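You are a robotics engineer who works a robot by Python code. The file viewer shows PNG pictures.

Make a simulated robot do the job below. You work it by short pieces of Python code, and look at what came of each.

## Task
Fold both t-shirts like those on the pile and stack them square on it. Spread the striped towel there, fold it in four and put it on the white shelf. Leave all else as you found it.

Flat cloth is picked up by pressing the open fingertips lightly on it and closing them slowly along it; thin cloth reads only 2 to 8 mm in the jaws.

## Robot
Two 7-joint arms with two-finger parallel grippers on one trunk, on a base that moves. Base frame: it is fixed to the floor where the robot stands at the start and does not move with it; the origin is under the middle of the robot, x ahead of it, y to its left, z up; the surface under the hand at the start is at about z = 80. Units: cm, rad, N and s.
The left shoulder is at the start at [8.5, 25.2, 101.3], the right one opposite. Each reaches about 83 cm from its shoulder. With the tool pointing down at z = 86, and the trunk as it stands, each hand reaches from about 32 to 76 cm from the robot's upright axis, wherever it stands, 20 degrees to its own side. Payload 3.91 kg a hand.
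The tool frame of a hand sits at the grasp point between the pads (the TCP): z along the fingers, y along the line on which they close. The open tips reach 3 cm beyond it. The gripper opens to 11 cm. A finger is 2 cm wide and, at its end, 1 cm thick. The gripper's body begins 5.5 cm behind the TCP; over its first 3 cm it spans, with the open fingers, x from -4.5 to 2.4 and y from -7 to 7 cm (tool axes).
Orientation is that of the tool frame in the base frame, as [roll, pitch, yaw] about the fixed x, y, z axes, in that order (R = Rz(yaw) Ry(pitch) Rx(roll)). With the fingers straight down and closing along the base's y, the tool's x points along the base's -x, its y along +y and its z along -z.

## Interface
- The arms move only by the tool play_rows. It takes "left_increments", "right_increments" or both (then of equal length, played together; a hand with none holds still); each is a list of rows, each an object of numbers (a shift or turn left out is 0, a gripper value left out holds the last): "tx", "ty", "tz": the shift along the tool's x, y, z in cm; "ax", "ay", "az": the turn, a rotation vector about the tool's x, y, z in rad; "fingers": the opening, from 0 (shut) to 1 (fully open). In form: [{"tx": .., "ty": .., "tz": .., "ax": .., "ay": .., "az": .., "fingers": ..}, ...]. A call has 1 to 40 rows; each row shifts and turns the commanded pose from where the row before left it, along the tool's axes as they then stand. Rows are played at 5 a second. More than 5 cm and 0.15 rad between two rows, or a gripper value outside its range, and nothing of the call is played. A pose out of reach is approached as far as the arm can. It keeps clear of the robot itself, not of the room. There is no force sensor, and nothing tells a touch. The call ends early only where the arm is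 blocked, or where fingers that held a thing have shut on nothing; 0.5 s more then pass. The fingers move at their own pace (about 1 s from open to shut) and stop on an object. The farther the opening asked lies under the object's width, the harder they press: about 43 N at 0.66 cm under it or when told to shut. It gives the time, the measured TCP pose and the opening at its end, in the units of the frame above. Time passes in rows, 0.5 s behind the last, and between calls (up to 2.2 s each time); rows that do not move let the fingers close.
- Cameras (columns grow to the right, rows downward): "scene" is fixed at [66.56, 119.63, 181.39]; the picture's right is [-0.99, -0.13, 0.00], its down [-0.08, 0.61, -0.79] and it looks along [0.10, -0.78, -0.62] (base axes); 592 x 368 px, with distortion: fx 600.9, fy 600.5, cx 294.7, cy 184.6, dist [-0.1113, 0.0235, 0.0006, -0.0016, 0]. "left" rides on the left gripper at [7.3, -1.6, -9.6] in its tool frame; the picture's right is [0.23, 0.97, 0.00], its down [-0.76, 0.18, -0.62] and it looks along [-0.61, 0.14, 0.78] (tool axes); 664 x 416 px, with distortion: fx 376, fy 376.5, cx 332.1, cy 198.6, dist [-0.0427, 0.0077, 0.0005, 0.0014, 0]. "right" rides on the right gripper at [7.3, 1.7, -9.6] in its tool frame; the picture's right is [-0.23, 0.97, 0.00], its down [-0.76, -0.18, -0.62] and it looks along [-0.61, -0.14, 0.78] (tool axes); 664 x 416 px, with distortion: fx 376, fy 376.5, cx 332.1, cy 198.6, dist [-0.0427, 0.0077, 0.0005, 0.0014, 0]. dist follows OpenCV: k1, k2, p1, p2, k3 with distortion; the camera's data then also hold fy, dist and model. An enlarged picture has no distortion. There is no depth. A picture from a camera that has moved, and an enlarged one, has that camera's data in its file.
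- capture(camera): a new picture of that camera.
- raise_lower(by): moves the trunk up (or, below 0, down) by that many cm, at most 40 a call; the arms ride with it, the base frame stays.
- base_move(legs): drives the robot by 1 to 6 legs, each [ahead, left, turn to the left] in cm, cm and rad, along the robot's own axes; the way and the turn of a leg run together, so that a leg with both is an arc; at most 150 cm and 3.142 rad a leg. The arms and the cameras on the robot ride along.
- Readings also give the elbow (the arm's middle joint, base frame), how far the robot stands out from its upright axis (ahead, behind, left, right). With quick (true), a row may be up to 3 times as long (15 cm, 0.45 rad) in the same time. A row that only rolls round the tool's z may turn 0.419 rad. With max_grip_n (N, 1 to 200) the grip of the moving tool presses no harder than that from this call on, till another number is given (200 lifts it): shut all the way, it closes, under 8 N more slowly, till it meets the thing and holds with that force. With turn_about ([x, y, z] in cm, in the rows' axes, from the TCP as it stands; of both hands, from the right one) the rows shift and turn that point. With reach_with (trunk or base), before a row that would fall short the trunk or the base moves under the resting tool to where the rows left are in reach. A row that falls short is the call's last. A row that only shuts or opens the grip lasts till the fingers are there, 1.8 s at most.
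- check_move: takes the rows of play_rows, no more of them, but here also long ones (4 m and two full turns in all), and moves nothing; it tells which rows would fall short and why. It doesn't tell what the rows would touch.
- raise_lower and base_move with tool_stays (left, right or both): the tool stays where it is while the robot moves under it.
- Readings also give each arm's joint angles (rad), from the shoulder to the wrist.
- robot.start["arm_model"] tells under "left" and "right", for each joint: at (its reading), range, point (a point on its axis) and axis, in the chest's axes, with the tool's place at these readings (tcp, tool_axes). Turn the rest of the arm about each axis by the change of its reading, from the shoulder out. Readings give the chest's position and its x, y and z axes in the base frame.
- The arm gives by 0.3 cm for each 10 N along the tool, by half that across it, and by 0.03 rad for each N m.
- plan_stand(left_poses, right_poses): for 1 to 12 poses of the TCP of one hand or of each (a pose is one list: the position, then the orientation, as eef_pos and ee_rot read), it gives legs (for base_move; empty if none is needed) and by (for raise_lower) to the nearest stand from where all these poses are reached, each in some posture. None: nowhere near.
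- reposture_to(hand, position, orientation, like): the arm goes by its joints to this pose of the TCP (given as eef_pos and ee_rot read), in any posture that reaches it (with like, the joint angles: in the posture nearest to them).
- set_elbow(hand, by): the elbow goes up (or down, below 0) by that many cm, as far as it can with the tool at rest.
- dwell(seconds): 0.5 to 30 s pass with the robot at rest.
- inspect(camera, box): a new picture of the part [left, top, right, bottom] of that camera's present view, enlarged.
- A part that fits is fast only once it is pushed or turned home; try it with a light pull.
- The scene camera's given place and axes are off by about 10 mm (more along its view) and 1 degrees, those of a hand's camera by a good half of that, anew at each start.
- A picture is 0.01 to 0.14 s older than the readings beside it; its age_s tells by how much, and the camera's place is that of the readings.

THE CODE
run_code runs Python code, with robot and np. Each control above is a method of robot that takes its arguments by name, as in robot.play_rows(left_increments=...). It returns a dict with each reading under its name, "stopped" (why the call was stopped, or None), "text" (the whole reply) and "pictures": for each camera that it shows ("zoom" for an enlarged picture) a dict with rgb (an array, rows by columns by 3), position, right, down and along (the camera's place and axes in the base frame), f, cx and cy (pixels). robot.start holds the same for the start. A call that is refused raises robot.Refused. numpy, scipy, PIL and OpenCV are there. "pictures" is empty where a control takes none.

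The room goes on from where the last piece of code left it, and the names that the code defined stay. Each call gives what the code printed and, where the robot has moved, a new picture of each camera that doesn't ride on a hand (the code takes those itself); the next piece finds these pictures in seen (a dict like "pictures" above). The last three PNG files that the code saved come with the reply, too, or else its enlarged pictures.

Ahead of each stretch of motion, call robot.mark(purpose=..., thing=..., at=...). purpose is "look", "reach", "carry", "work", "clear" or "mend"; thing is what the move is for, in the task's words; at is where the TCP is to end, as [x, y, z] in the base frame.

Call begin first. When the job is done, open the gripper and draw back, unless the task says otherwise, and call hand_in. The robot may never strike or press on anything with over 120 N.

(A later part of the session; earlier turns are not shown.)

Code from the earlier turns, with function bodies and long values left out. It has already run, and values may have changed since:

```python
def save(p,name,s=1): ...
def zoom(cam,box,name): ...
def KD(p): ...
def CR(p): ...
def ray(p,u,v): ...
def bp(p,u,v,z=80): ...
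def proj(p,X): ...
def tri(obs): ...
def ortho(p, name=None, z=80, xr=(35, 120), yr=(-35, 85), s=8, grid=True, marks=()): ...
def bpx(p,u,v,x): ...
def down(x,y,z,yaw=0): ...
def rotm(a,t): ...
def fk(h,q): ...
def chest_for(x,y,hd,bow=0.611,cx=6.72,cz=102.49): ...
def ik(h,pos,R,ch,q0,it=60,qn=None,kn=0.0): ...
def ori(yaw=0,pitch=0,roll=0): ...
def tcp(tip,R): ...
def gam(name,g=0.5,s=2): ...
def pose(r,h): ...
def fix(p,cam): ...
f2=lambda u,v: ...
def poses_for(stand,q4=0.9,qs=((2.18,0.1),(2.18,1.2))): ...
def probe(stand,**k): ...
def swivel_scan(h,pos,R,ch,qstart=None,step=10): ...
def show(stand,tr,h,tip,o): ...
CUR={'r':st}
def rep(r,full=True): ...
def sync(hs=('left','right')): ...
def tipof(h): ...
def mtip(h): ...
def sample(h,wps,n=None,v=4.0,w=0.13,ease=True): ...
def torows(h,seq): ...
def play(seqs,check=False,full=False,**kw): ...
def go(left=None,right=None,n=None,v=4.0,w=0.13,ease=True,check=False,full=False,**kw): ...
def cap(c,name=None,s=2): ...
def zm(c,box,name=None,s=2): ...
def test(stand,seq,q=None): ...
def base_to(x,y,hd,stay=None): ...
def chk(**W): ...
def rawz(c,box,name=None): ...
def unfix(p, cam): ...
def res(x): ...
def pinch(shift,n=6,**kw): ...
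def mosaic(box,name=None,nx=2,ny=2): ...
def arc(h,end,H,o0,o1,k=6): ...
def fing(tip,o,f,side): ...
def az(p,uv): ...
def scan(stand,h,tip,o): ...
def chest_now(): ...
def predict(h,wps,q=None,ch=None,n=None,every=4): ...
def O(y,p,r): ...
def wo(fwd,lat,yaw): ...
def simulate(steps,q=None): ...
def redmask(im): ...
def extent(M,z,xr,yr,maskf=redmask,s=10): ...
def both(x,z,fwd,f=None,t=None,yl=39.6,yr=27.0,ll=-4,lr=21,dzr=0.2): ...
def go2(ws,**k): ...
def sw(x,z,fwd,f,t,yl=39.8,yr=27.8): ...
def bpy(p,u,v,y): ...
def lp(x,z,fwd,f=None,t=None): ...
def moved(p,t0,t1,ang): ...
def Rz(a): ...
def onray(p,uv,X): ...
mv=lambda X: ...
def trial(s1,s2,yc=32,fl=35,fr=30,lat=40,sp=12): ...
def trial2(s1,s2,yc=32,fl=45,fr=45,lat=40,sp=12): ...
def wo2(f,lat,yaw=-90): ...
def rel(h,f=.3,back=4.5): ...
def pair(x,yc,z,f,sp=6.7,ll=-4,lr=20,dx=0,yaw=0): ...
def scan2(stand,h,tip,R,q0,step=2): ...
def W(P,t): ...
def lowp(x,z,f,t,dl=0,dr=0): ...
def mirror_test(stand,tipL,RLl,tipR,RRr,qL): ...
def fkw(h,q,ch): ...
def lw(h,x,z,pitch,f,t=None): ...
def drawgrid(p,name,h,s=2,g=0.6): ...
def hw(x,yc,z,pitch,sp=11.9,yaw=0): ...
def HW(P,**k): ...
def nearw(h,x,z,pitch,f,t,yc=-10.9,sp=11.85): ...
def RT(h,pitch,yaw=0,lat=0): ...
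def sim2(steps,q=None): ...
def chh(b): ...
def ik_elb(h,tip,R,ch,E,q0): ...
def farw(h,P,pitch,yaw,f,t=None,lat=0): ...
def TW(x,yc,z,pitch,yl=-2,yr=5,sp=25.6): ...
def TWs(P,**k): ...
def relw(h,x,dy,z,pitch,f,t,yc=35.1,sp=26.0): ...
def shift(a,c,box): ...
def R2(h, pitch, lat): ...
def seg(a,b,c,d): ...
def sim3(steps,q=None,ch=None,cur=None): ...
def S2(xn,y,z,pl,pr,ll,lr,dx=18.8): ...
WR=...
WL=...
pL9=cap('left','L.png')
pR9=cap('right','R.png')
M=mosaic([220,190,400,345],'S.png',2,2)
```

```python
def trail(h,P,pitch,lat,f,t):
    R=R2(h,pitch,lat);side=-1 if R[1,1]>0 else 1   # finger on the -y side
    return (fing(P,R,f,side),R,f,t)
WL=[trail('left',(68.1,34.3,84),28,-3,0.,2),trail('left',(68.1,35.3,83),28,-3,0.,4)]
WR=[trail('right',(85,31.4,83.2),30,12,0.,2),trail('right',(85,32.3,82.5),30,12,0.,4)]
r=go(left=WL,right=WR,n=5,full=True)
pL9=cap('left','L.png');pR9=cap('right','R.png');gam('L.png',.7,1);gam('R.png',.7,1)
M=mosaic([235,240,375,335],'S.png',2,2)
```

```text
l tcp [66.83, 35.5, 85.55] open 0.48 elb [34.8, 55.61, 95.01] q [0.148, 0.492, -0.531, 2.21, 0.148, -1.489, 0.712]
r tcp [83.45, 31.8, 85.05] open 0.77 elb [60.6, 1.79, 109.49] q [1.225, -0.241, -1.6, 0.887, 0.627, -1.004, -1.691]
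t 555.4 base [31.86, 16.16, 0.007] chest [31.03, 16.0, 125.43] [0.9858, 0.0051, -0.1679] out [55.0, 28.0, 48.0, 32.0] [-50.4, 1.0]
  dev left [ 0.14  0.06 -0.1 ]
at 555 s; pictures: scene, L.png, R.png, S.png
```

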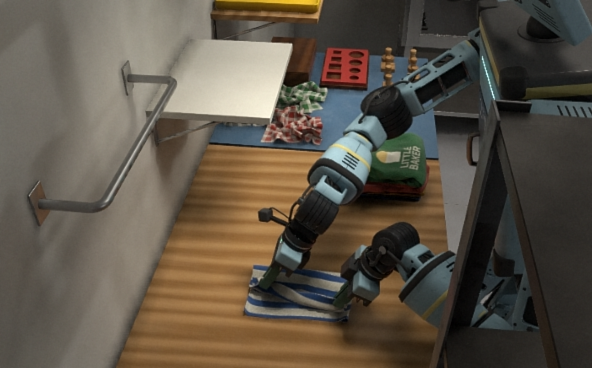

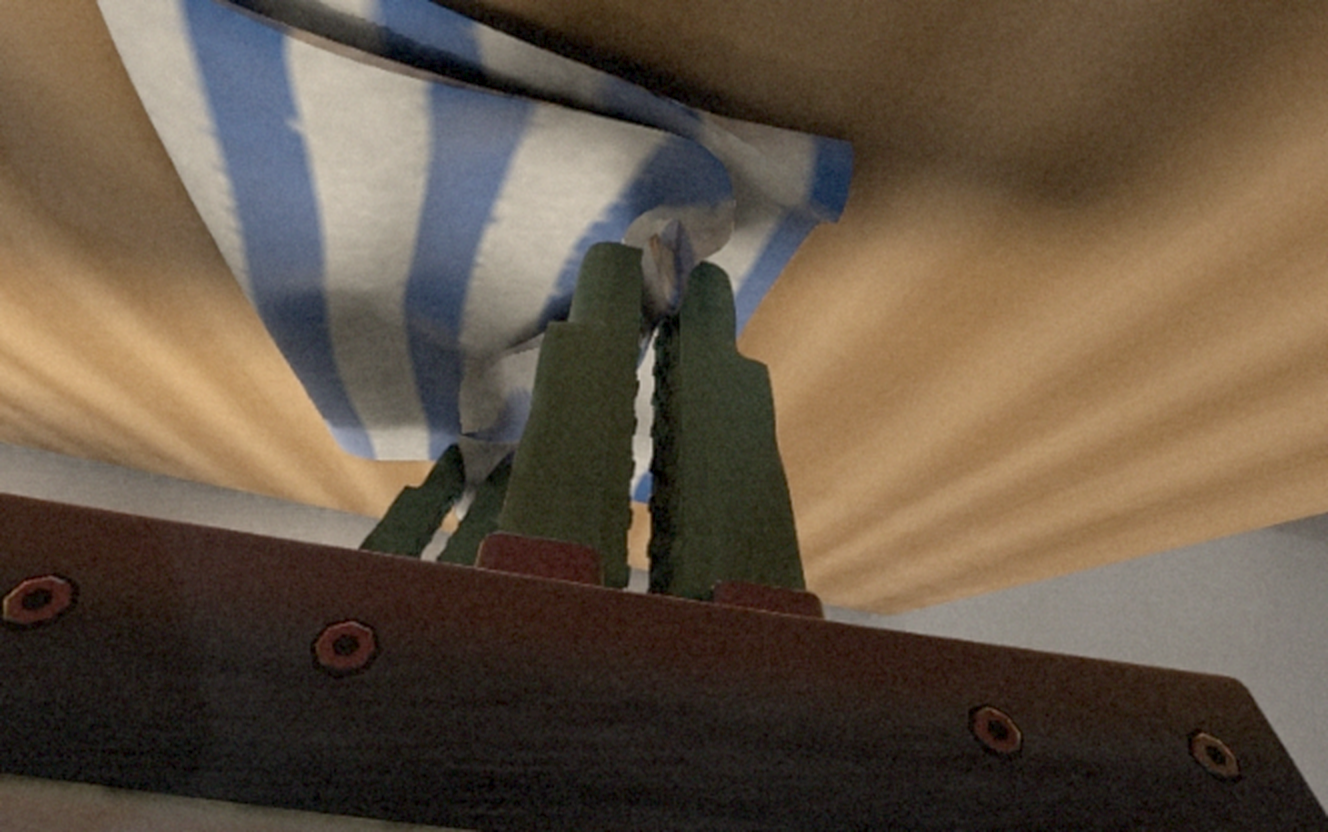

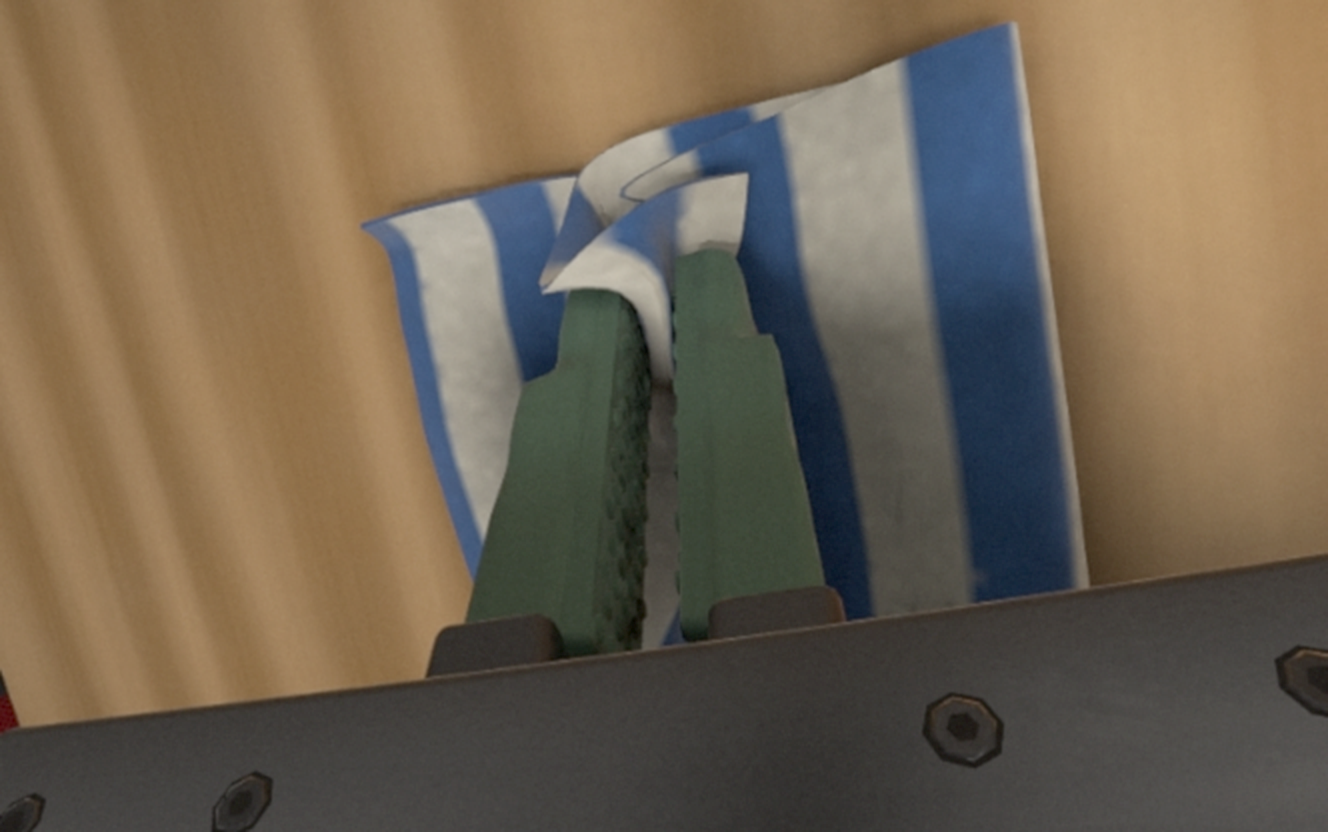

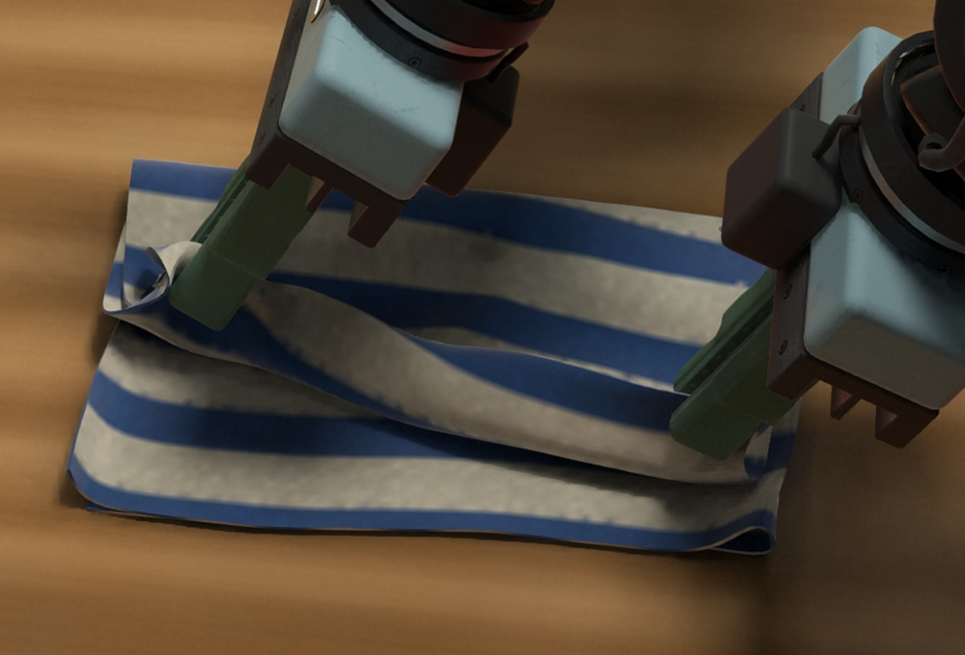

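```python
WL=[trail('left',(68.1,35.4,83),28,2,.25,3),trail('left',(68.1,37.6,82.8),28,9,.27,6)]
WR=[trail('right',(85,32.4,82.5),32,15,.25,3),trail('right',(85,35.3,82.3),35,20,.27,6)]
_=sim3([{'left':WL[i],'right':WR[i]} for i in range(2)])
r=go(left=WL,right=WR,n=7,ease=False,full=True)
pL9=cap('left','L.png');pR9=cap('right','R.png');gam('L.png',.7,1);gam('R.png',.7,1)
M=mosaic([235,240,375,335],'S.png',2,2)
```

```text
l [68.1 36.8 83. ] elb [35. 56. 95.] max [35. 56.] wr [ 58.  36. 102.] q [ 0.17  0.5  -0.56  2.22  0.09 -1.55  0.7 ] 
r [85.  33.7 82.9] elb [ 60.   2. 109.] max [61.  2.] wr [ 73.  29. 101.] q [ 1.22 -0.25 -1.6   0.88  0.57 -0.96 -1.63] 
   gap arm 15.0 hands 14.9
l [68.1 39.1 83. ] elb [36. 57. 96.] max [36. 57.] wr [ 58.  36. 102.] q [ 0.18  0.53 -0.59  2.21  0.02 -1.61  0.68] 
r [85.  36.7 82.8] elb [ 59.   4. 109.] max [60.  4.] wr [ 72.  31. 100.] q [ 1.19 -0.32 -1.61  0.8   0.48 -0.86 -1.54] 
   gap arm 13.5 hands 13.5
NOT PLAYED: right hand would fall short: row 7 (row 7: the arm would meet the robot's body; short by 1.0 cm and 0.035 rad; the last pose is in reach with the trunk moved by -5.0 cm; with reach_with the robot looks for a place from which the rows are in reach)
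Traceback (most recent call last):
  File "code245", line 5, in <module>
    r=go(left=WL,right=WR,n=7,ease=False,full=True)
  File "code16", line 60, in go
    print('NOT PLAYED:',t);raise RuntimeError('reach')
                           ^^^^^^^^^^^^^^^^^^^^^^^^^^^
RuntimeError: reach
at 555 s; pictures: scene
```

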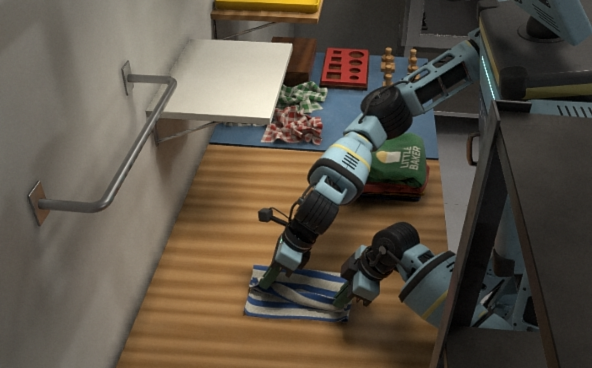

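```python
WL=[trail('left',(68.1,35.4,83),28,0,.25,3),trail('left',(68.1,37.6,82.8),28,6,.27,6)]
WR=[trail('right',(85,32.4,82.55),30,19,.25,3),trail('right',(85,35.3,82.5),31,29,.27,6)]
_=sim3([{'left':WL[i],'right':WR[i]} for i in range(2)])
r=go(left=WL,right=WR,n=7,ease=False,full=True)
pL9=cap('left','L.png');pR9=cap('right','R.png');gam('L.png',.7,1);gam('R.png',.7,1)
M=mosaic([235,240,375,335],'S.png',2,2)
```

```text
l [68.1 36.8 83. ] elb [35. 56. 95.] max [35. 56.] wr [ 58.  37. 102.] q [ 0.15  0.51 -0.53  2.22  0.13 -1.52  0.7 ] 
r [85.  33.7 83. ] elb [ 61.   1. 109.] max [61.  2.] wr [ 74.  27. 101.] q [ 1.21 -0.21 -1.57  0.92  0.61 -0.91 -1.65] 
   gap arm 15.8 hands 15.4
l [68.1 39.1 83. ] elb [35. 57. 96.] max [35. 57.] wr [ 58.  37. 102.] q [ 0.16  0.54 -0.55  2.22  0.07 -1.57  0.68] 
r [85.  36.6 83.2] elb [ 60.   1. 108.] max [61.  1.] wr [ 74.  27. 100.] q [ 1.16 -0.22 -1.54  0.9   0.55 -0.75 -1.57] 
   gap arm 16.5 hands 15.8
l tcp [66.83, 38.84, 85.59] open 2.79 elb [35.3, 57.0, 95.71] q [0.166, 0.538, -0.55, 2.211, 0.072, -1.571, 0.681]
r tcp [83.34, 35.44, 85.46] open 3.06 elb [59.81, 1.19, 107.91] q [1.162, -0.222, -1.534, 0.897, 0.55, -0.759, -1.581]
t 557.2 base [31.86, 16.16, 0.007] chest [31.03, 16.02, 125.43] [0.9858, 0.005, -0.1679] out [54.0, 28.0, 49.0, 32.0] [-50.4, 1.0]
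  dev left [0.14 0.04 0.  ]
  dev right [-0.11  0.09 -0.01]
at 557 s; pictures: scene, L.png, R.png, S.png
```

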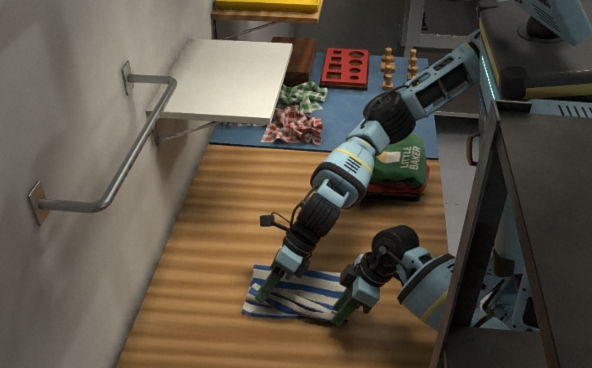

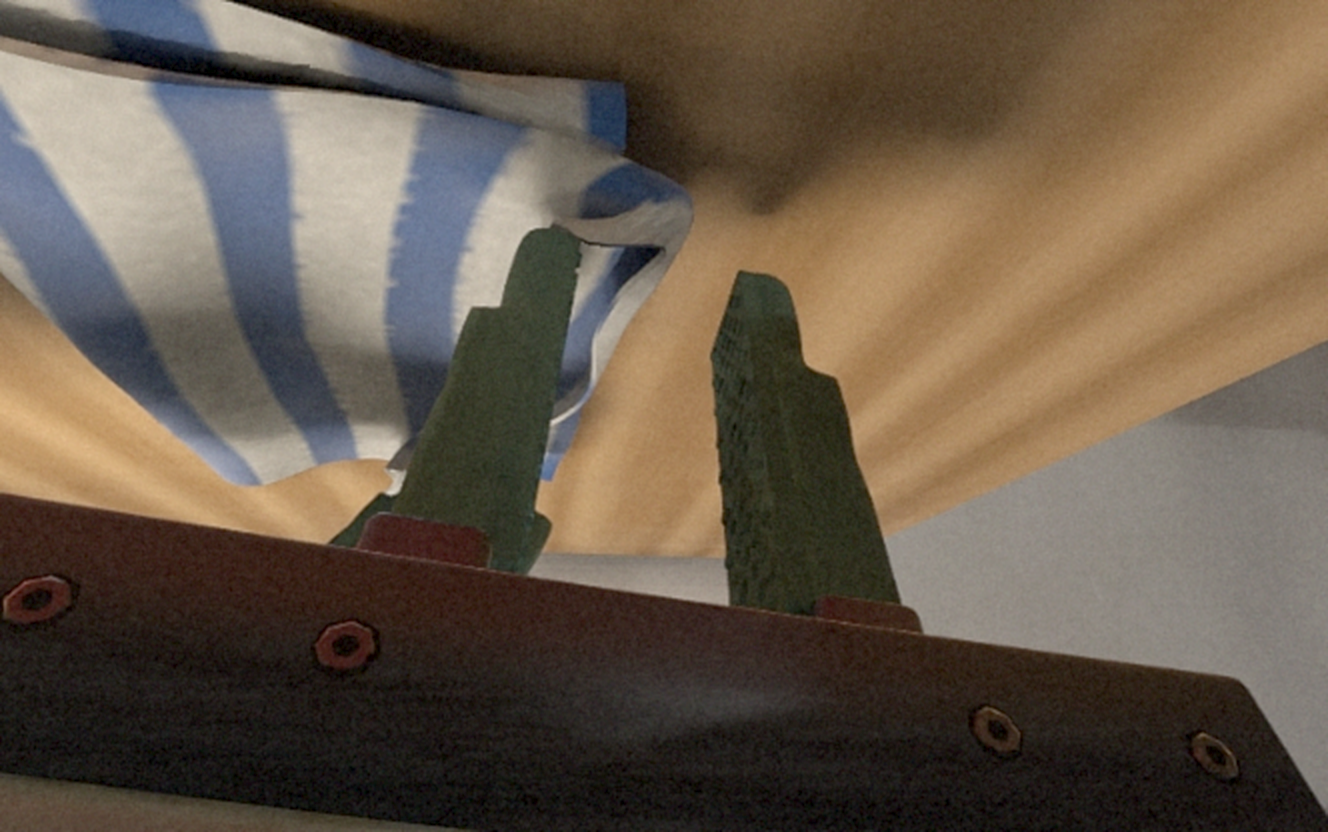

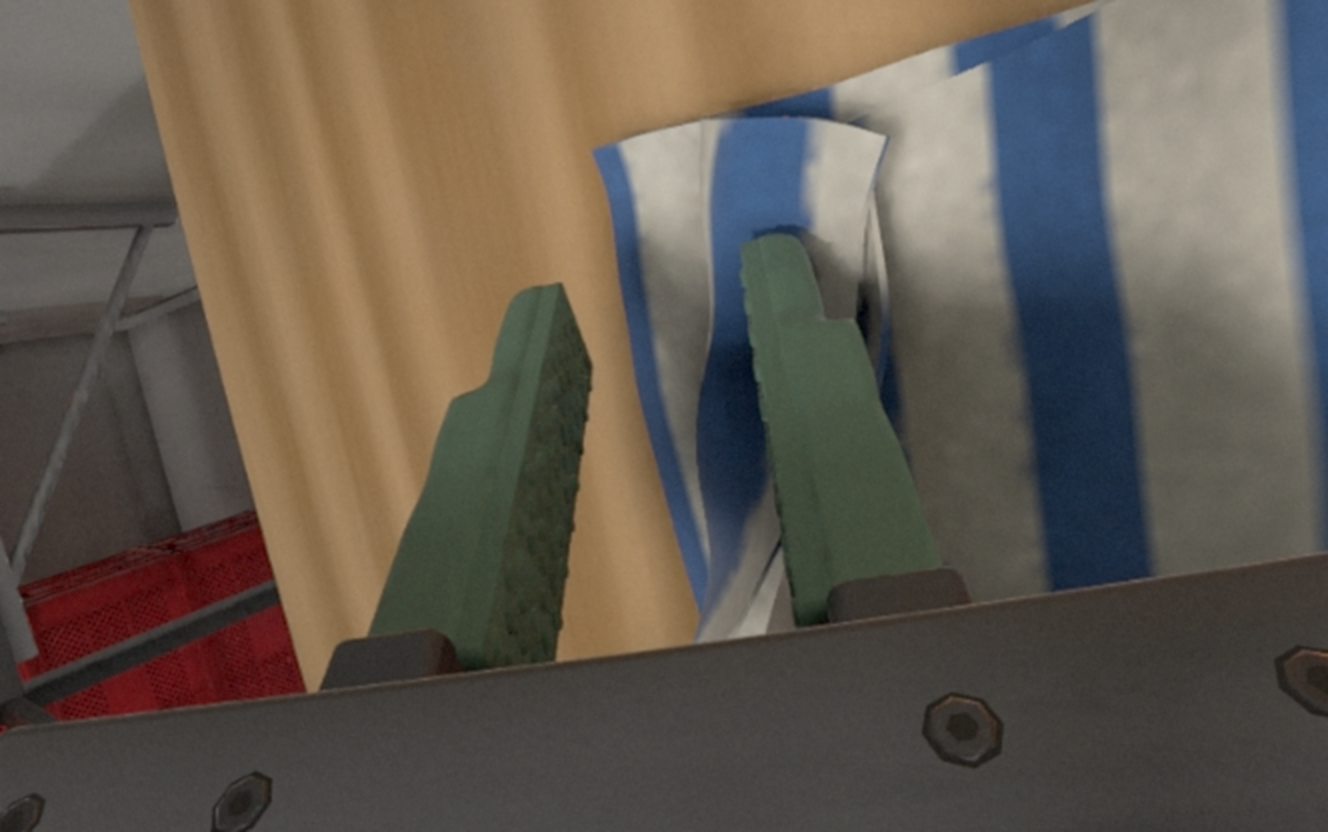

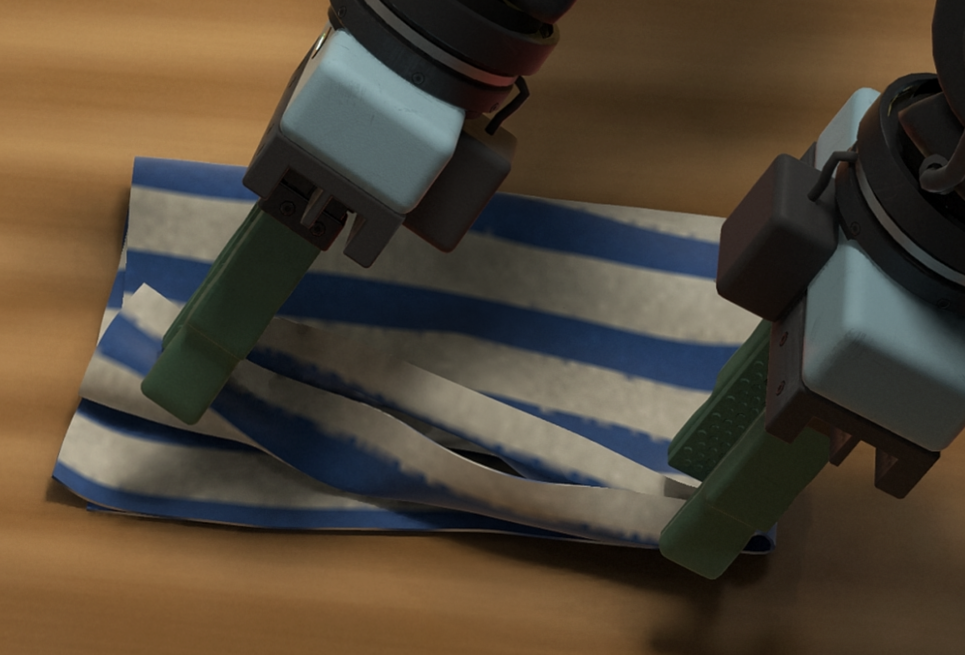

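```python
print('spine',[bp(M,u,v,81.2).round(1) for u,v in((134,157),(520,198),(720,217))],'left edge',[bp(M,u,v,z).round(1) for u,v,z in((88,510,80.25),(400,531,80.3),(773,552,80.6))])
print('R cam: strip edge',[bp(pR9,*f2(u,v),z).round(1) for u,v,z in((888,137,82.8),(870,250,82.5),(712,200,82),(700,450,82),(593,152,81.2),(700,620,80.4))])
print(tri([(pR9,*f2(888,137)),(M,145,284)]))
print('L cam',[bp(pL9,*f2(u,v),z).round(1) for u,v,z in((625,85,80.8),(692,205,81.8),(560,226,82.7),(255,485,81.2),(0,270,81.2))])
c=zm('scene',[238,272,304,325],'A.png',2);gam('A.png',.7,1)
c2=zm('scene',[294,280,360,333],'B.png',2);gam('B.png',.7,1)
```

```text
spine [array([87.9, 25.2, 81.2]), array([74.8, 25.4, 81.2]), array([68.1, 25.4, 81.2])] left edge [array([86.8, 39.5, 80.2]), array([77.1, 39.1, 80.3]), array([65.6, 38.6, 80.6])]
R cam: strip edge [array([86.5, 32.1, 82.8]), array([85. , 32.8, 82.5]), array([86.5, 35.8, 82. ]), array([81.7, 37.1, 82. ]), array([88.3, 38.9, 81.2]), array([77.1, 39.2, 80.4])]
(array([86.41, 32.12, 82.68]), [0.14322622278719932, 0.14322622278716354])
L cam [array([65.2, 38.1, 80.8]), array([66.8, 39.6, 81.8]), array([66.6, 37.3, 82.7]), array([92.3, 25.1, 81.2]), array([73.3, 24.5, 81.2])]
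at 557 s; pictures: A.png, B.png
```

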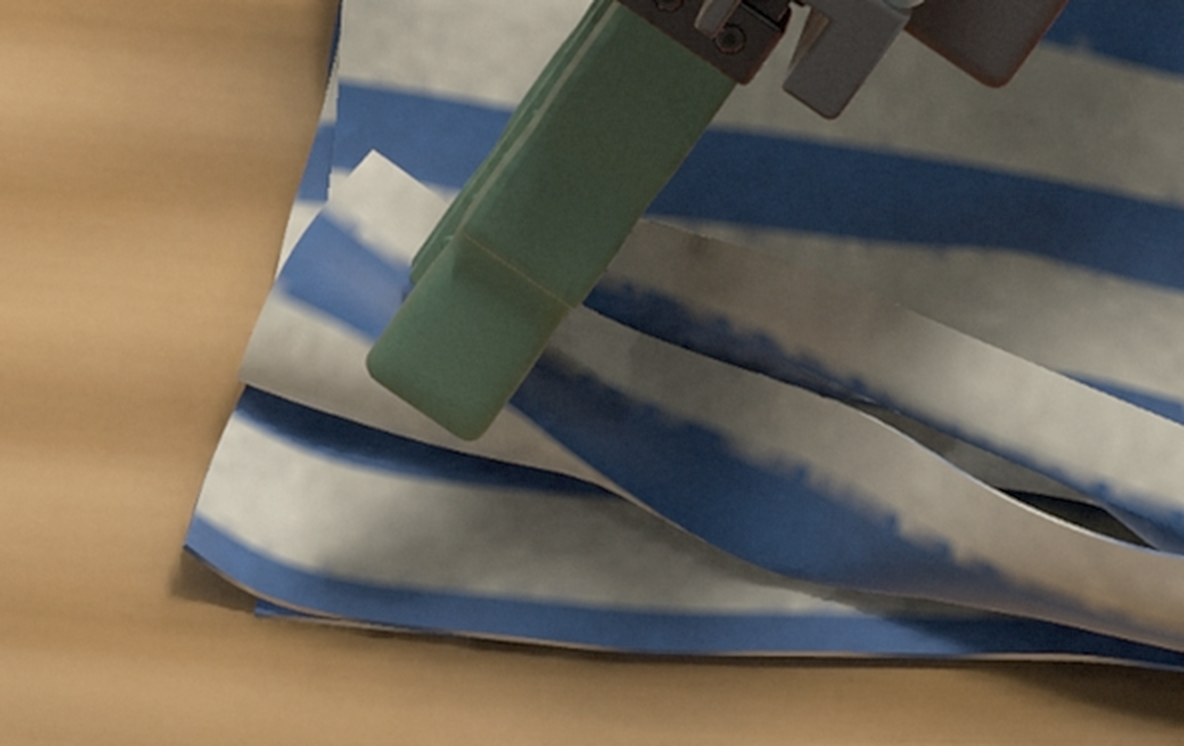

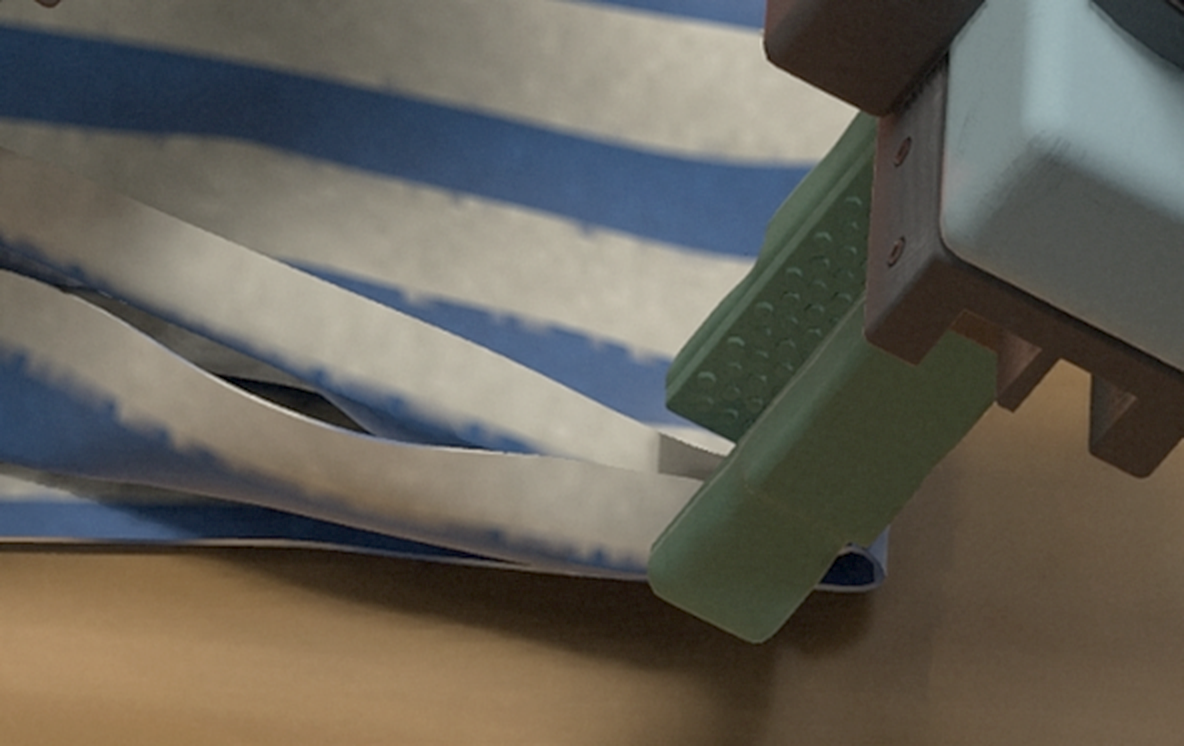

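```python
robot.mark(purpose='mend',thing='striped towel',at=[76,39,85])
WR=[trail('right',(84.8,35.0,84.6),30,27,.27,1.8),trail('right',(84.5,30.5,84.6),27,22,.27,4),trail('right',(84.4,29.3,81.75),27,22,.27,6.3),trail('right',(84.4,34.5,81.75),29,29,.27,10.5),trail('right',(84.4,39.2,81.75),31,38,.27,14.5),trail('right',(83.5,38.5,85),31,36,.27,16.5)]
WL=[trail('left',(68.1,37.6,82.8),28,6,.27,6.3),trail('left',(68.3,39.5,82.4),28,12,.27,10.5),trail('left',(68.3,41.8,82.0),28,19,.27,14.5),trail('left',(68.3,42,85),28,19,.27,16.5)]
_=sim3([{'right':WR[2]},{'left':WL[1],'right':WR[3]},{'left':WL[2],'right':WR[4]},{'left':WL[3],'right':WR[5]}])
t=go(left=WL,right=WR,n=18,ease=False,check=True)
```

```text
l [68.1 39.1 83. ] elb [35. 57. 96.] max [35. 57.] wr [ 58.  37. 102.] q [ 0.16  0.54 -0.55  2.22  0.07 -1.57  0.68] 
r [84.4 30.7 82.3] elb [ 61.  -4. 108.] max [61.  0.] wr [ 74.  23. 100.] q [ 1.19 -0.07 -1.55  1.08  0.65 -0.89 -1.67] 
   gap arm 17.0 hands 16.2
l [68.3 41.  82.7] elb [36. 57. 96.] max [36. 57.] wr [ 58.  37. 102.] q [ 0.18  0.56 -0.58  2.2   0.   -1.61  0.66] 
r [84.4 35.8 82.5] elb [ 60.   0. 107.] max [61.  0.] wr [74. 26. 99.] q [ 1.15 -0.19 -1.53  0.93  0.59 -0.75 -1.61] 
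   gap arm 17.5 hands 16.6
l [68.3 43.2 82.5] elb [36. 58. 96.] max [36. 58.] wr [ 58.  37. 101.] q [ 0.19  0.58 -0.62  2.17 -0.08 -1.65  0.64] 
r [84.4 40.4 82.7] elb [ 58.   3. 107.] max [60.  3.] wr [73. 29. 98.] q [ 1.1  -0.29 -1.5   0.77  0.5  -0.56 -1.54] 
   gap arm 15.8 hands 15.2
l [68.3 43.4 85.5] elb [37. 58. 97.] max [37. 58.] wr [ 58.  37. 104.] q [ 0.22  0.59 -0.59  2.25 -0.04 -1.74  0.61] 
r [83.5 39.7 85.9] elb [ 60.   1. 107.] max [60.  3.] wr [ 72.  29. 101.] q [ 1.14 -0.22 -1.49  0.97  0.48 -0.73 -1.49] 
   gap arm 15.5 hands 14.9
check: right hand would fall short: row 15 (row 15: the arm would meet the robot's body; short by 0.8 cm and 0.035 rad; another posture of the arm reaches the last pose; with reach_with the robot looks for a place from which the rows are in reach)
at 557 s; pictures: scene
```

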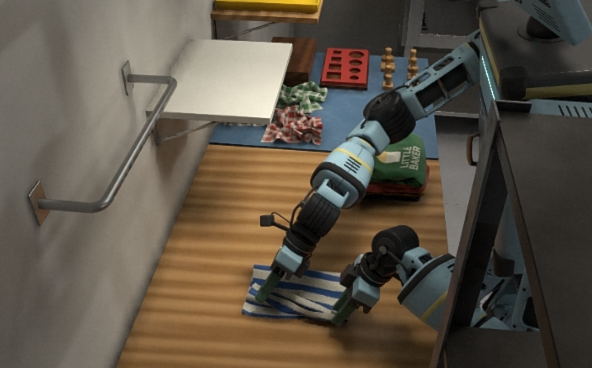

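```python
WR=[trail('right',(84.8,35.0,84.6),30,27,.27,1.8),trail('right',(84.5,30.5,84.6),27,22,.27,4),trail('right',(84.2,29.3,81.75),27,22,.27,6.3),trail('right',(84.2,34.0,81.75),29,30,.27,10.5),trail('right',(84.2,38.3,81.8),32,39,.27,14.5),trail('right',(83.3,37.8,85),31,36,.27,16.5)]
r=go(left=WL,right=WR,n=18,ease=False,full=True)
pL9=cap('left','L.png');pR9=cap('right','R.png');gam('L.png',.7,1);gam('R.png',.7,1)
M=mosaic([235,240,375,335],'S.png',2,2)
```

```text
l tcp [66.96, 42.61, 87.94] open 2.79 elb [36.7, 58.21, 96.6] q [0.218, 0.585, -0.586, 2.243, -0.042, -1.735, 0.602]
r tcp [81.73, 37.52, 87.95] open 3.06 elb [59.7, 0.31, 107.31] q [1.14, -0.192, -1.494, 1.018, 0.469, -0.74, -1.473]
t 561.3 base [31.86, 16.16, 0.007] chest [31.01, 16.0, 125.46] [0.986, 0.0051, -0.1665] out [53.0, 28.0, 50.0, 32.0] [-50.4, 1.0]
at 561 s; pictures: scene, L.png, R.png, S.png
```

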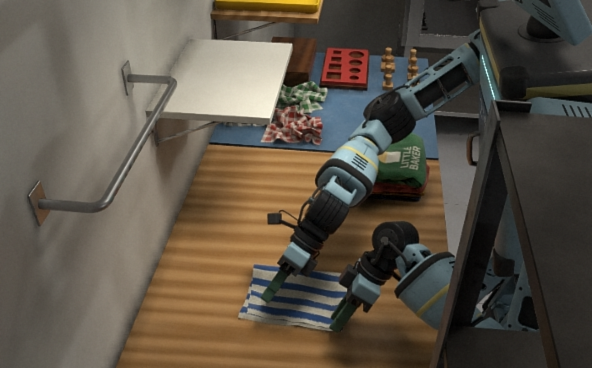

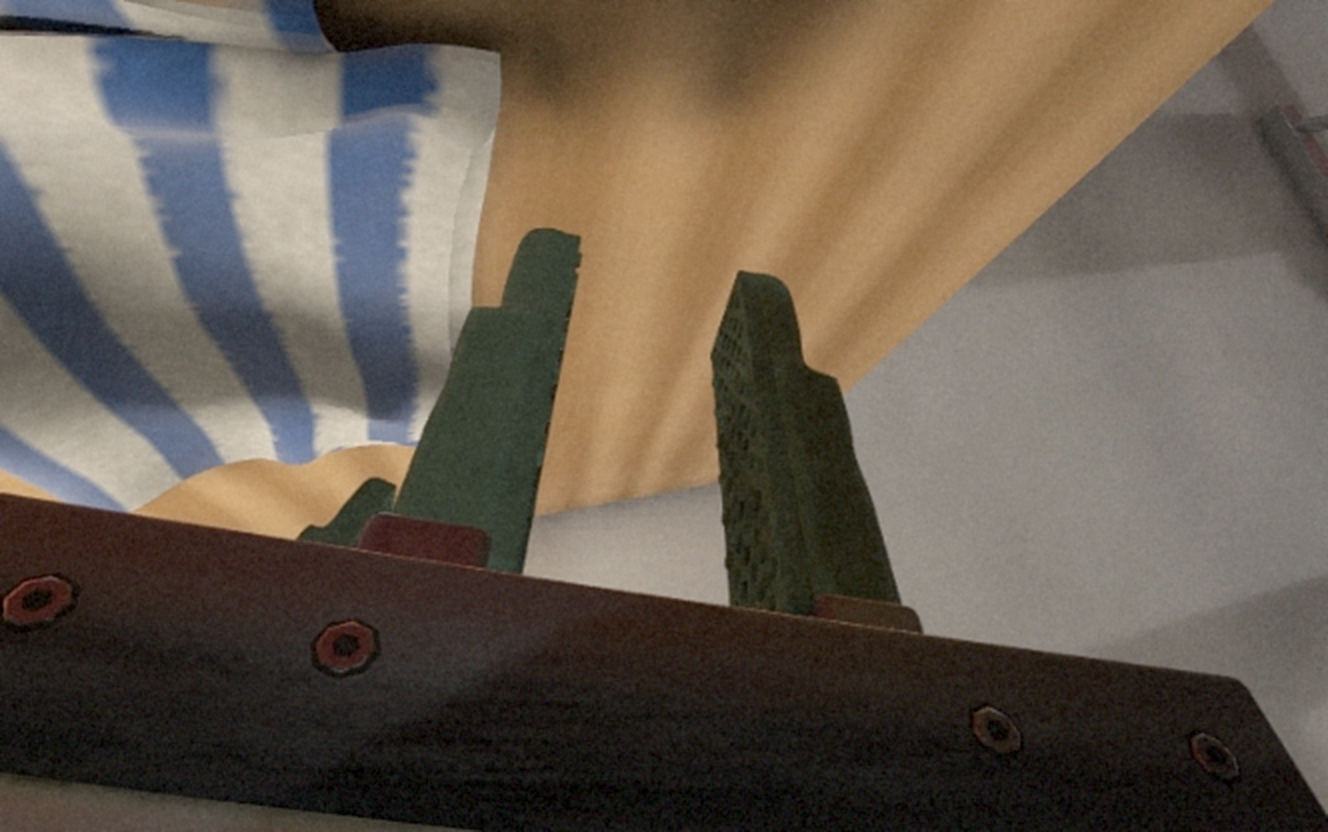

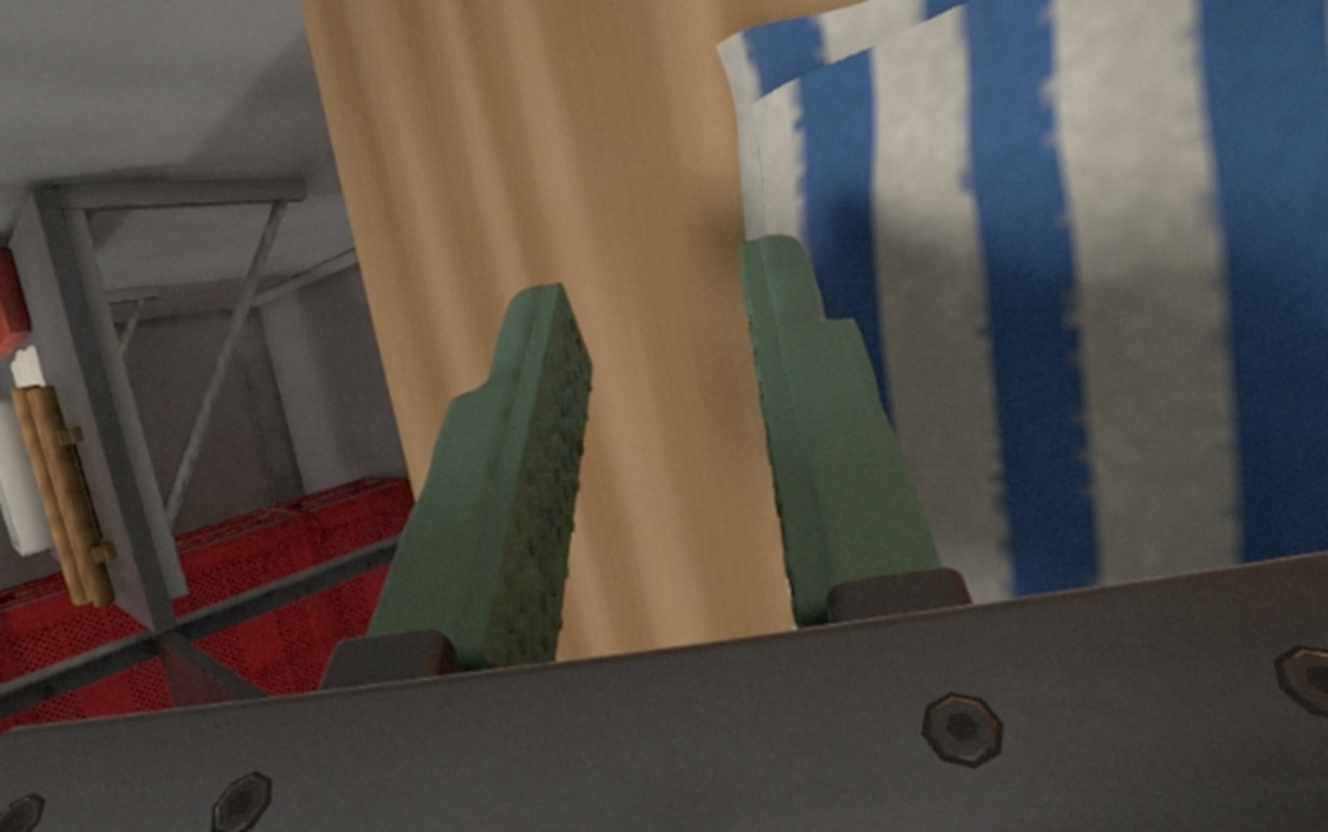

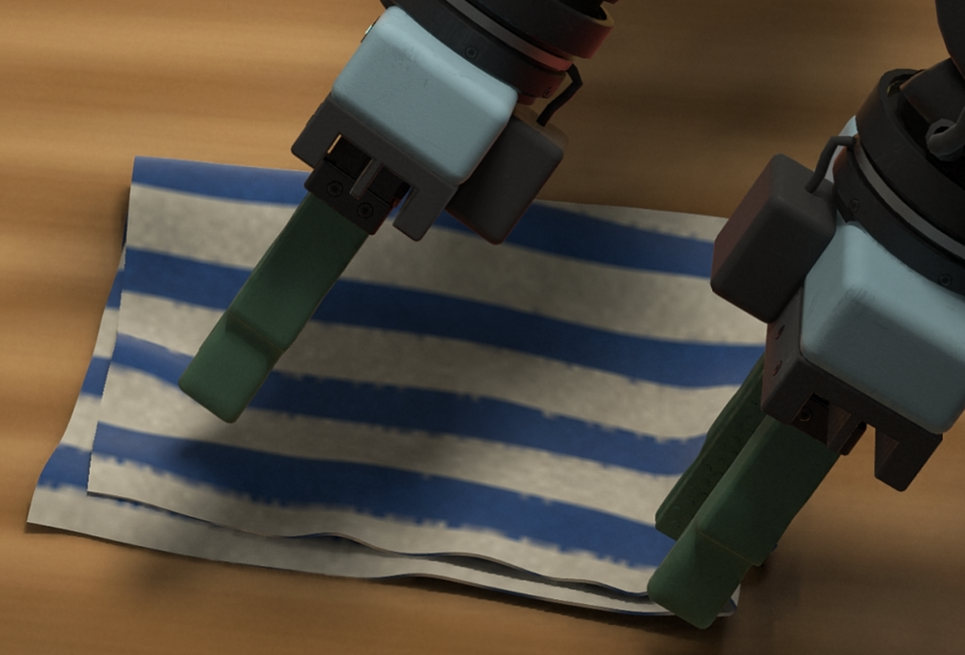

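```python
print([bp(M,u,v,z).round(1) for u,v,z in((134,157,81.2),(720,217,81.2),(27,523,81),(88,493,81),(370,577,80.5),(733,615,80.5),(770,550,80.6))])
print([bp(pL9,*f2(u,v),z).round(1) for u,v,z in((500,52,80.8),(335,50,80.8),(315,5,80.8),(10,35,81.8))])
def HP(x,yc,z,pitch,sp=9.6,ll=-6,lr=14,yaw=0):
    return {'left':(np.array([x,yc+sp/2,z]),Rz(yaw)@wo2(pitch,ll)),'right':(np.array([x,yc-sp/2,z]),Rz(yaw)@wo2(pitch,lr,90))}
mid={'left':((67,41,88),wo(20,4,-45)),'right':((76,28,90),wo(22,24,135))}
q,cur=sim3([mid,HP(66.7,32,85,10),HP(66.7,32,80.6,7),HP(69,32,88,30),HP(74,30,102,55),HP(77,22,122,78),HP(78,10.5,138,85)])
ch2=chest_for(33,9,np.radians(-4),bow=.167,cx=-.7,cz=125.45)
cur={h:(fkw(h,q[h],ch2)[0]+3*fkw(h,q[h],ch2)[1][:,2],fkw(h,q[h],ch2)[1]) for h in q};print({h:cur[h][0] for h in cur})
_=sim3([HP(95,3,138,85),HP(108.3,3,135,83),HP(100,3,126,65),HP(92,3,119,50),HP(88.5,3,116.6,42),HP(83,3,117,42),HP(78,3,125,42)],q,ch2,cur)
```

```text
[array([87.9, 25.2, 81.2]), array([68.1, 25.4, 81.2]), array([88.5, 40.8, 81. ]), array([86.8, 39.4, 81. ]), array([77.8, 41.1, 80.5]), array([66.6, 41.1, 80.5]), array([65.7, 38.6, 80.6])]
[array([66.9, 41.2, 80.8]), array([66.7, 38.3, 80.8]), array([65.8, 38.2, 80.8]), array([65.4, 34. , 81.8])]
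l [67. 41. 88.] elb [ 41.  63. 101.] max [41. 63.] wr [ 59.  40. 109.] q [ 0.38  0.75 -0.62  2.31  0.45 -1.74  0.07] 
r [76. 28. 90.] elb [ 59.  -9. 104.] max [60. -1.] wr [ 68.  20. 109.] q [ 1.01  0.1  -1.25  1.64  0.55 -1.32 -0.93] 
   gap arm 16.2 hands 15.2
l [66.7 36.8 85. ] elb [ 44.  63. 102.] max [44. 63.] wr [ 63.  39. 107.] q [ 0.54  0.78 -0.79  2.16  0.74 -1.58 -0.61] 
r [66.7 27.2 85. ] elb [53. -6. 98.] max [58. -6.] wr [ 63.  22. 106.] q [ 0.77  0.   -1.15  1.68  0.49 -1.62 -0.32] 
   gap arm 16.8 hands 12.4
l [66.7 36.8 80.6] elb [ 44.  62. 101.] max [44. 63.] wr [ 64.  39. 102.] q [ 0.52  0.74 -0.83  2.04  0.72 -1.51 -0.67] 
r [66.7 27.2 80.6] elb [52. -6. 98.] max [53. -6.] wr [ 64.  22. 102.] q [ 0.74 -0.   -1.16  1.56  0.5  -1.51 -0.37] 
   gap arm 16.9 hands 12.4
l [69.  36.8 88. ] elb [ 41.  65. 103.] max [43. 65.] wr [ 58.  39. 107.] q [ 0.45  0.85 -0.8   2.32  0.4  -1.41 -0.55] 
r [69.  27.2 88. ] elb [53. -8. 99.] max [53. -7.] wr [ 58.  22. 106.] q [ 0.79  0.04 -1.28  1.82  0.18 -1.57 -0.25] 
   gap arm 16.8 hands 12.4
l [ 74.   34.8 102. ] elb [ 45.  63. 103.] max [45. 65.] wr [ 56.  37. 114.] q [ 0.59  0.79 -0.77  2.49  0.13 -1.48 -0.53] ERR 0.6
r [ 74.   25.2 102. ] elb [ 58.  -9. 103.] max [58. -8.] wr [ 57.  20. 114.] q [ 0.98  0.08 -1.31  2.03 -0.06 -1.69 -0.29] 
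   gap arm 16.8 hands 12.4
l [ 77.   26.8 122. ] elb [ 59.  55. 110.] max [59. 62.] wr [ 56.  29. 127.] q [ 1.17  0.49 -0.97  2.49  0.02 -1.81 -0.52] ERR 3.3
r [ 77.   17.2 122. ] elb [ 63. -14. 111.] max [63. -9.] wr [ 56.  12. 126.] q [ 1.26  0.23 -1.13  2.32 -0.04 -1.78 -0.46] 
   gap arm 16.1 hands 12.4
l [ 78.   15.3 138. ] elb [ 66.  41. 122.] max [66. 53.] wr [ 56.  18. 140.] q [ 1.59  0.05 -0.94  2.13  0.05 -1.96 -0.61] 
r [ 78.    5.7 138. ] elb [ 64. -22. 119.] max [ 64. -15.] wr [ 57.   0. 140.] q [ 1.47  0.44 -0.68  2.38  0.39 -1.76 -0.67] 
   gap arm 16.8 hands 12.4
{'left': array([ 79.1 ,   4.83, 138.  ]), 'right': array([ 78.38,  -4.74, 138.  ])}
l [ 95.    7.8 138. ] elb [ 69.  35. 121.] max [69. 35.] wr [ 73.  10. 140.] q [ 1.57  0.15 -0.9   1.71  0.06 -1.51 -0.66] 
r [ 95.   -1.8 138. ] elb [ 63. -28. 119.] max [ 63. -28.] wr [ 74.  -7. 140.] q [ 1.48  0.34 -0.75  1.79  0.36 -1.22 -0.85] 
   gap arm 16.8 hands 12.4
l [108.3   7.8 135. ] elb [ 69.  31. 123.] max [69. 34.] wr [ 87.  10. 138.] q [ 1.63  0.06 -0.91  1.13  0.08 -1.06 -0.69] 
r [108.3  -1.8 135. ] elb [ 65. -22. 122.] max [ 65. -22.] wr [ 87.  -7. 138.] q [ 1.58  0.17 -0.8   1.17  0.42 -0.82 -1.02] 
   gap arm 16.8 hands 12.4
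l [100.    7.8 126. ] elb [ 69.  34. 119.] max [69. 34.] wr [ 80.  10. 135.] q [ 1.49  0.12 -0.88  1.48  0.25 -1.48 -0.69] 
r [100.   -1.8 126. ] elb [ 64. -26. 118.] max [ 65. -23.] wr [ 81.  -7. 135.] q [ 1.44  0.29 -0.8   1.55  0.55 -1.24 -0.9 ] 
   gap arm 16.8 hands 12.4
l [ 92.    7.8 119. ] elb [ 68.  34. 115.] max [69. 34.] wr [ 75.  10. 133.] q [ 1.37  0.13 -0.86  1.71  0.37 -1.77 -0.62] 
r [ 92.   -1.8 119. ] elb [ 62. -28. 115.] max [ 63. -26.] wr [ 76.  -7. 133.] q [ 1.34  0.36 -0.8   1.79  0.68 -1.52 -0.77] 
   gap arm 16.8 hands 12.4
l [ 88.5   7.8 116.6] elb [ 67.  34. 114.] max [68. 34.] wr [ 74.  10. 133.] q [ 1.33  0.12 -0.83  1.76  0.45 -1.9  -0.58] 
r [ 88.5  -1.8 116.6] elb [ 62. -28. 114.] max [ 62. -28.] wr [ 74.  -7. 132.] q [ 1.31  0.37 -0.78  1.85  0.77 -1.64 -0.72] 
   gap arm 16.8 hands 12.4
l [ 83.    7.8 117. ] elb [ 68.  36. 116.] max [68. 36.] wr [ 68.  10. 133.] q [ 1.41  0.19 -0.96  1.94  0.61 -1.98 -0.35] 
r [ 83.   -1.8 117. ] elb [ 61. -29. 113.] max [ 61. -28.] wr [ 69.  -7. 133.] q [ 1.28  0.41 -0.77  2.06  0.79 -1.76 -0.61] 
   gap arm 16.8 hands 12.4
l [ 78.    7.8 125. ] elb [ 69.  37. 128.] max [69. 37.] wr [ 63.  10. 141.] q [ 1.79  0.25 -1.1   2.    1.02 -1.98 -0.07] 
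r [ 78.   -1.8 125. ] elb [ 63. -29. 119.] max [ 63. -28.] wr [ 64.  -7. 141.] q [ 1.46  0.37 -0.7   2.14  0.97 -1.96 -0.47] 
   gap arm 16.8 hands 12.4
at 561 s; pictures: none, as the robot has not moved
```

```python
ch2=chest_for(33,8.8,np.radians(-4),bow=.167,cx=-.8,cz=125.45)
q={h:np.array(CUR['r'][h+'_joint angles']) for h in('left','right')}
cur={h:(fkw(h,q[h],ch2)[0]+3*fkw(h,q[h],ch2)[1][:,2],fkw(h,q[h],ch2)[1]) for h in q};print({h:cur[h][0] for h in cur})
mid={'left':((68,37,88),wo(20,4,-45)),'right':((77,26,90),wo(22,24,135))}
_=sim3([mid,HP(66.9,32,85,10),HP(66.9,32,80.6,7),HP(70,32,87,28),HP(79,32,101,52),HP(85,30,122,75),HP(88,24,138,85),HP(94,4,138.5,85),HP(108.3,3,135,83)],q,ch2,cur)
```

```text
{'left': array([71.54, 33.45, 85.45]), 'right': array([86.07, 27.86, 85.88])}
l [68. 37. 88.] elb [ 41.  59. 104.] max [41. 59.] wr [ 60.  36. 109.] q [ 0.21  0.93 -0.47  2.37  0.52 -1.63  0.13] 
r [77. 26. 90.] elb [ 58. -11. 105.] max [ 60. -10.] wr [ 69.  18. 109.] q [ 1.04 -0.13 -1.29  1.42  0.54 -1.27 -0.96] 
   gap arm 16.0 hands 15.1
l [66.9 36.8 85. ] elb [ 43.  62. 109.] max [43. 62.] wr [ 63.  39. 107.] q [ 0.3   1.09 -0.59  2.24  0.86 -1.37 -0.65] 
r [66.9 27.2 85. ] elb [ 52.  -7. 100.] max [58. -7.] wr [ 63.  22. 106.] q [ 0.8  -0.26 -1.21  1.41  0.43 -1.55 -0.34] 
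   gap arm 16.8 hands 12.4
l [66.9 36.8 80.6] elb [ 43.  61. 107.] max [43. 62.] wr [ 64.  39. 102.] q [ 0.3   1.02 -0.64  2.11  0.83 -1.34 -0.71] 
r [66.9 27.2 80.6] elb [ 52.  -6. 100.] max [52. -6.] wr [ 64.  22. 102.] q [ 0.77 -0.27 -1.22  1.28  0.45 -1.45 -0.39] 
   gap arm 16.8 hands 12.4
l [70.  36.8 87. ] elb [ 41.  63. 110.] max [42. 63.] wr [ 60.  39. 106.] q [ 0.17  1.13 -0.55  2.33  0.53 -1.17 -0.54] 
r [70.  27.2 87. ] elb [ 53.  -8. 100.] max [53. -6.] wr [ 60.  22. 106.] q [ 0.82 -0.22 -1.33  1.5   0.19 -1.48 -0.27] 
   gap arm 16.8 hands 12.4
l [ 79.   36.8 101. ] elb [ 43.  63. 111.] max [43. 64.] wr [ 62.  39. 114.] q [ 0.32  1.15 -0.41  2.42  0.4  -1.15 -0.52] 
r [ 79.   27.2 101. ] elb [ 58.  -8. 106.] max [58. -8.] wr [ 62.  22. 114.] q [ 1.05 -0.24 -1.31  1.56  0.01 -1.5  -0.3 ] 
   gap arm 16.8 hands 12.4
l [ 85.   34.8 122. ] elb [ 51.  60. 112.] max [51. 63.] wr [ 64.  37. 128.] q [ 0.81  1.   -0.38  2.42  0.43 -1.32 -0.66] 
r [ 85.   25.2 122. ] elb [ 63.  -8. 115.] max [63. -8.] wr [ 64.  20. 128.] q [ 1.37 -0.23 -1.18  1.62 -0.06 -1.51 -0.44] 
   gap arm 16.8 hands 12.4
l [ 88.   28.8 138. ] elb [ 63.  52. 117.] max [63. 59.] wr [ 66.  31. 140.] q [ 1.35  0.69 -0.53  2.22  0.41 -1.55 -0.79] 
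r [ 88.   19.2 138. ] elb [ 65. -12. 122.] max [65. -9.] wr [ 67.  14. 140.] q [ 1.6  -0.14 -0.98  1.64  0.06 -1.47 -0.61] 
   gap arm 16.8 hands 12.4
l [ 94.    8.8 138.5] elb [ 69.  35. 121.] max [69. 50.] wr [ 72.  11. 140.] q [ 1.56  0.17 -0.87  1.76  0.06 -1.54 -0.68] 
r [ 94.   -0.8 138.5] elb [ 64. -27. 120.] max [ 66. -14.] wr [ 73.  -6. 140.] q [ 1.5   0.32 -0.77  1.81  0.35 -1.26 -0.82] 
   gap arm 16.8 hands 12.4
l [108.3   7.8 135. ] elb [ 69.  31. 123.] max [69. 35.] wr [ 87.  10. 138.] q [ 1.62  0.05 -0.88  1.13  0.07 -1.06 -0.71] 
r [108.3  -1.8 135. ] elb [ 65. -22. 122.] max [ 65. -22.] wr [ 87.  -7. 138.] q [ 1.58  0.17 -0.81  1.16  0.42 -0.82 -1.01] 
   gap arm 16.8 hands 12.4
at 561 s; pictures: none, as the robot has not moved
```

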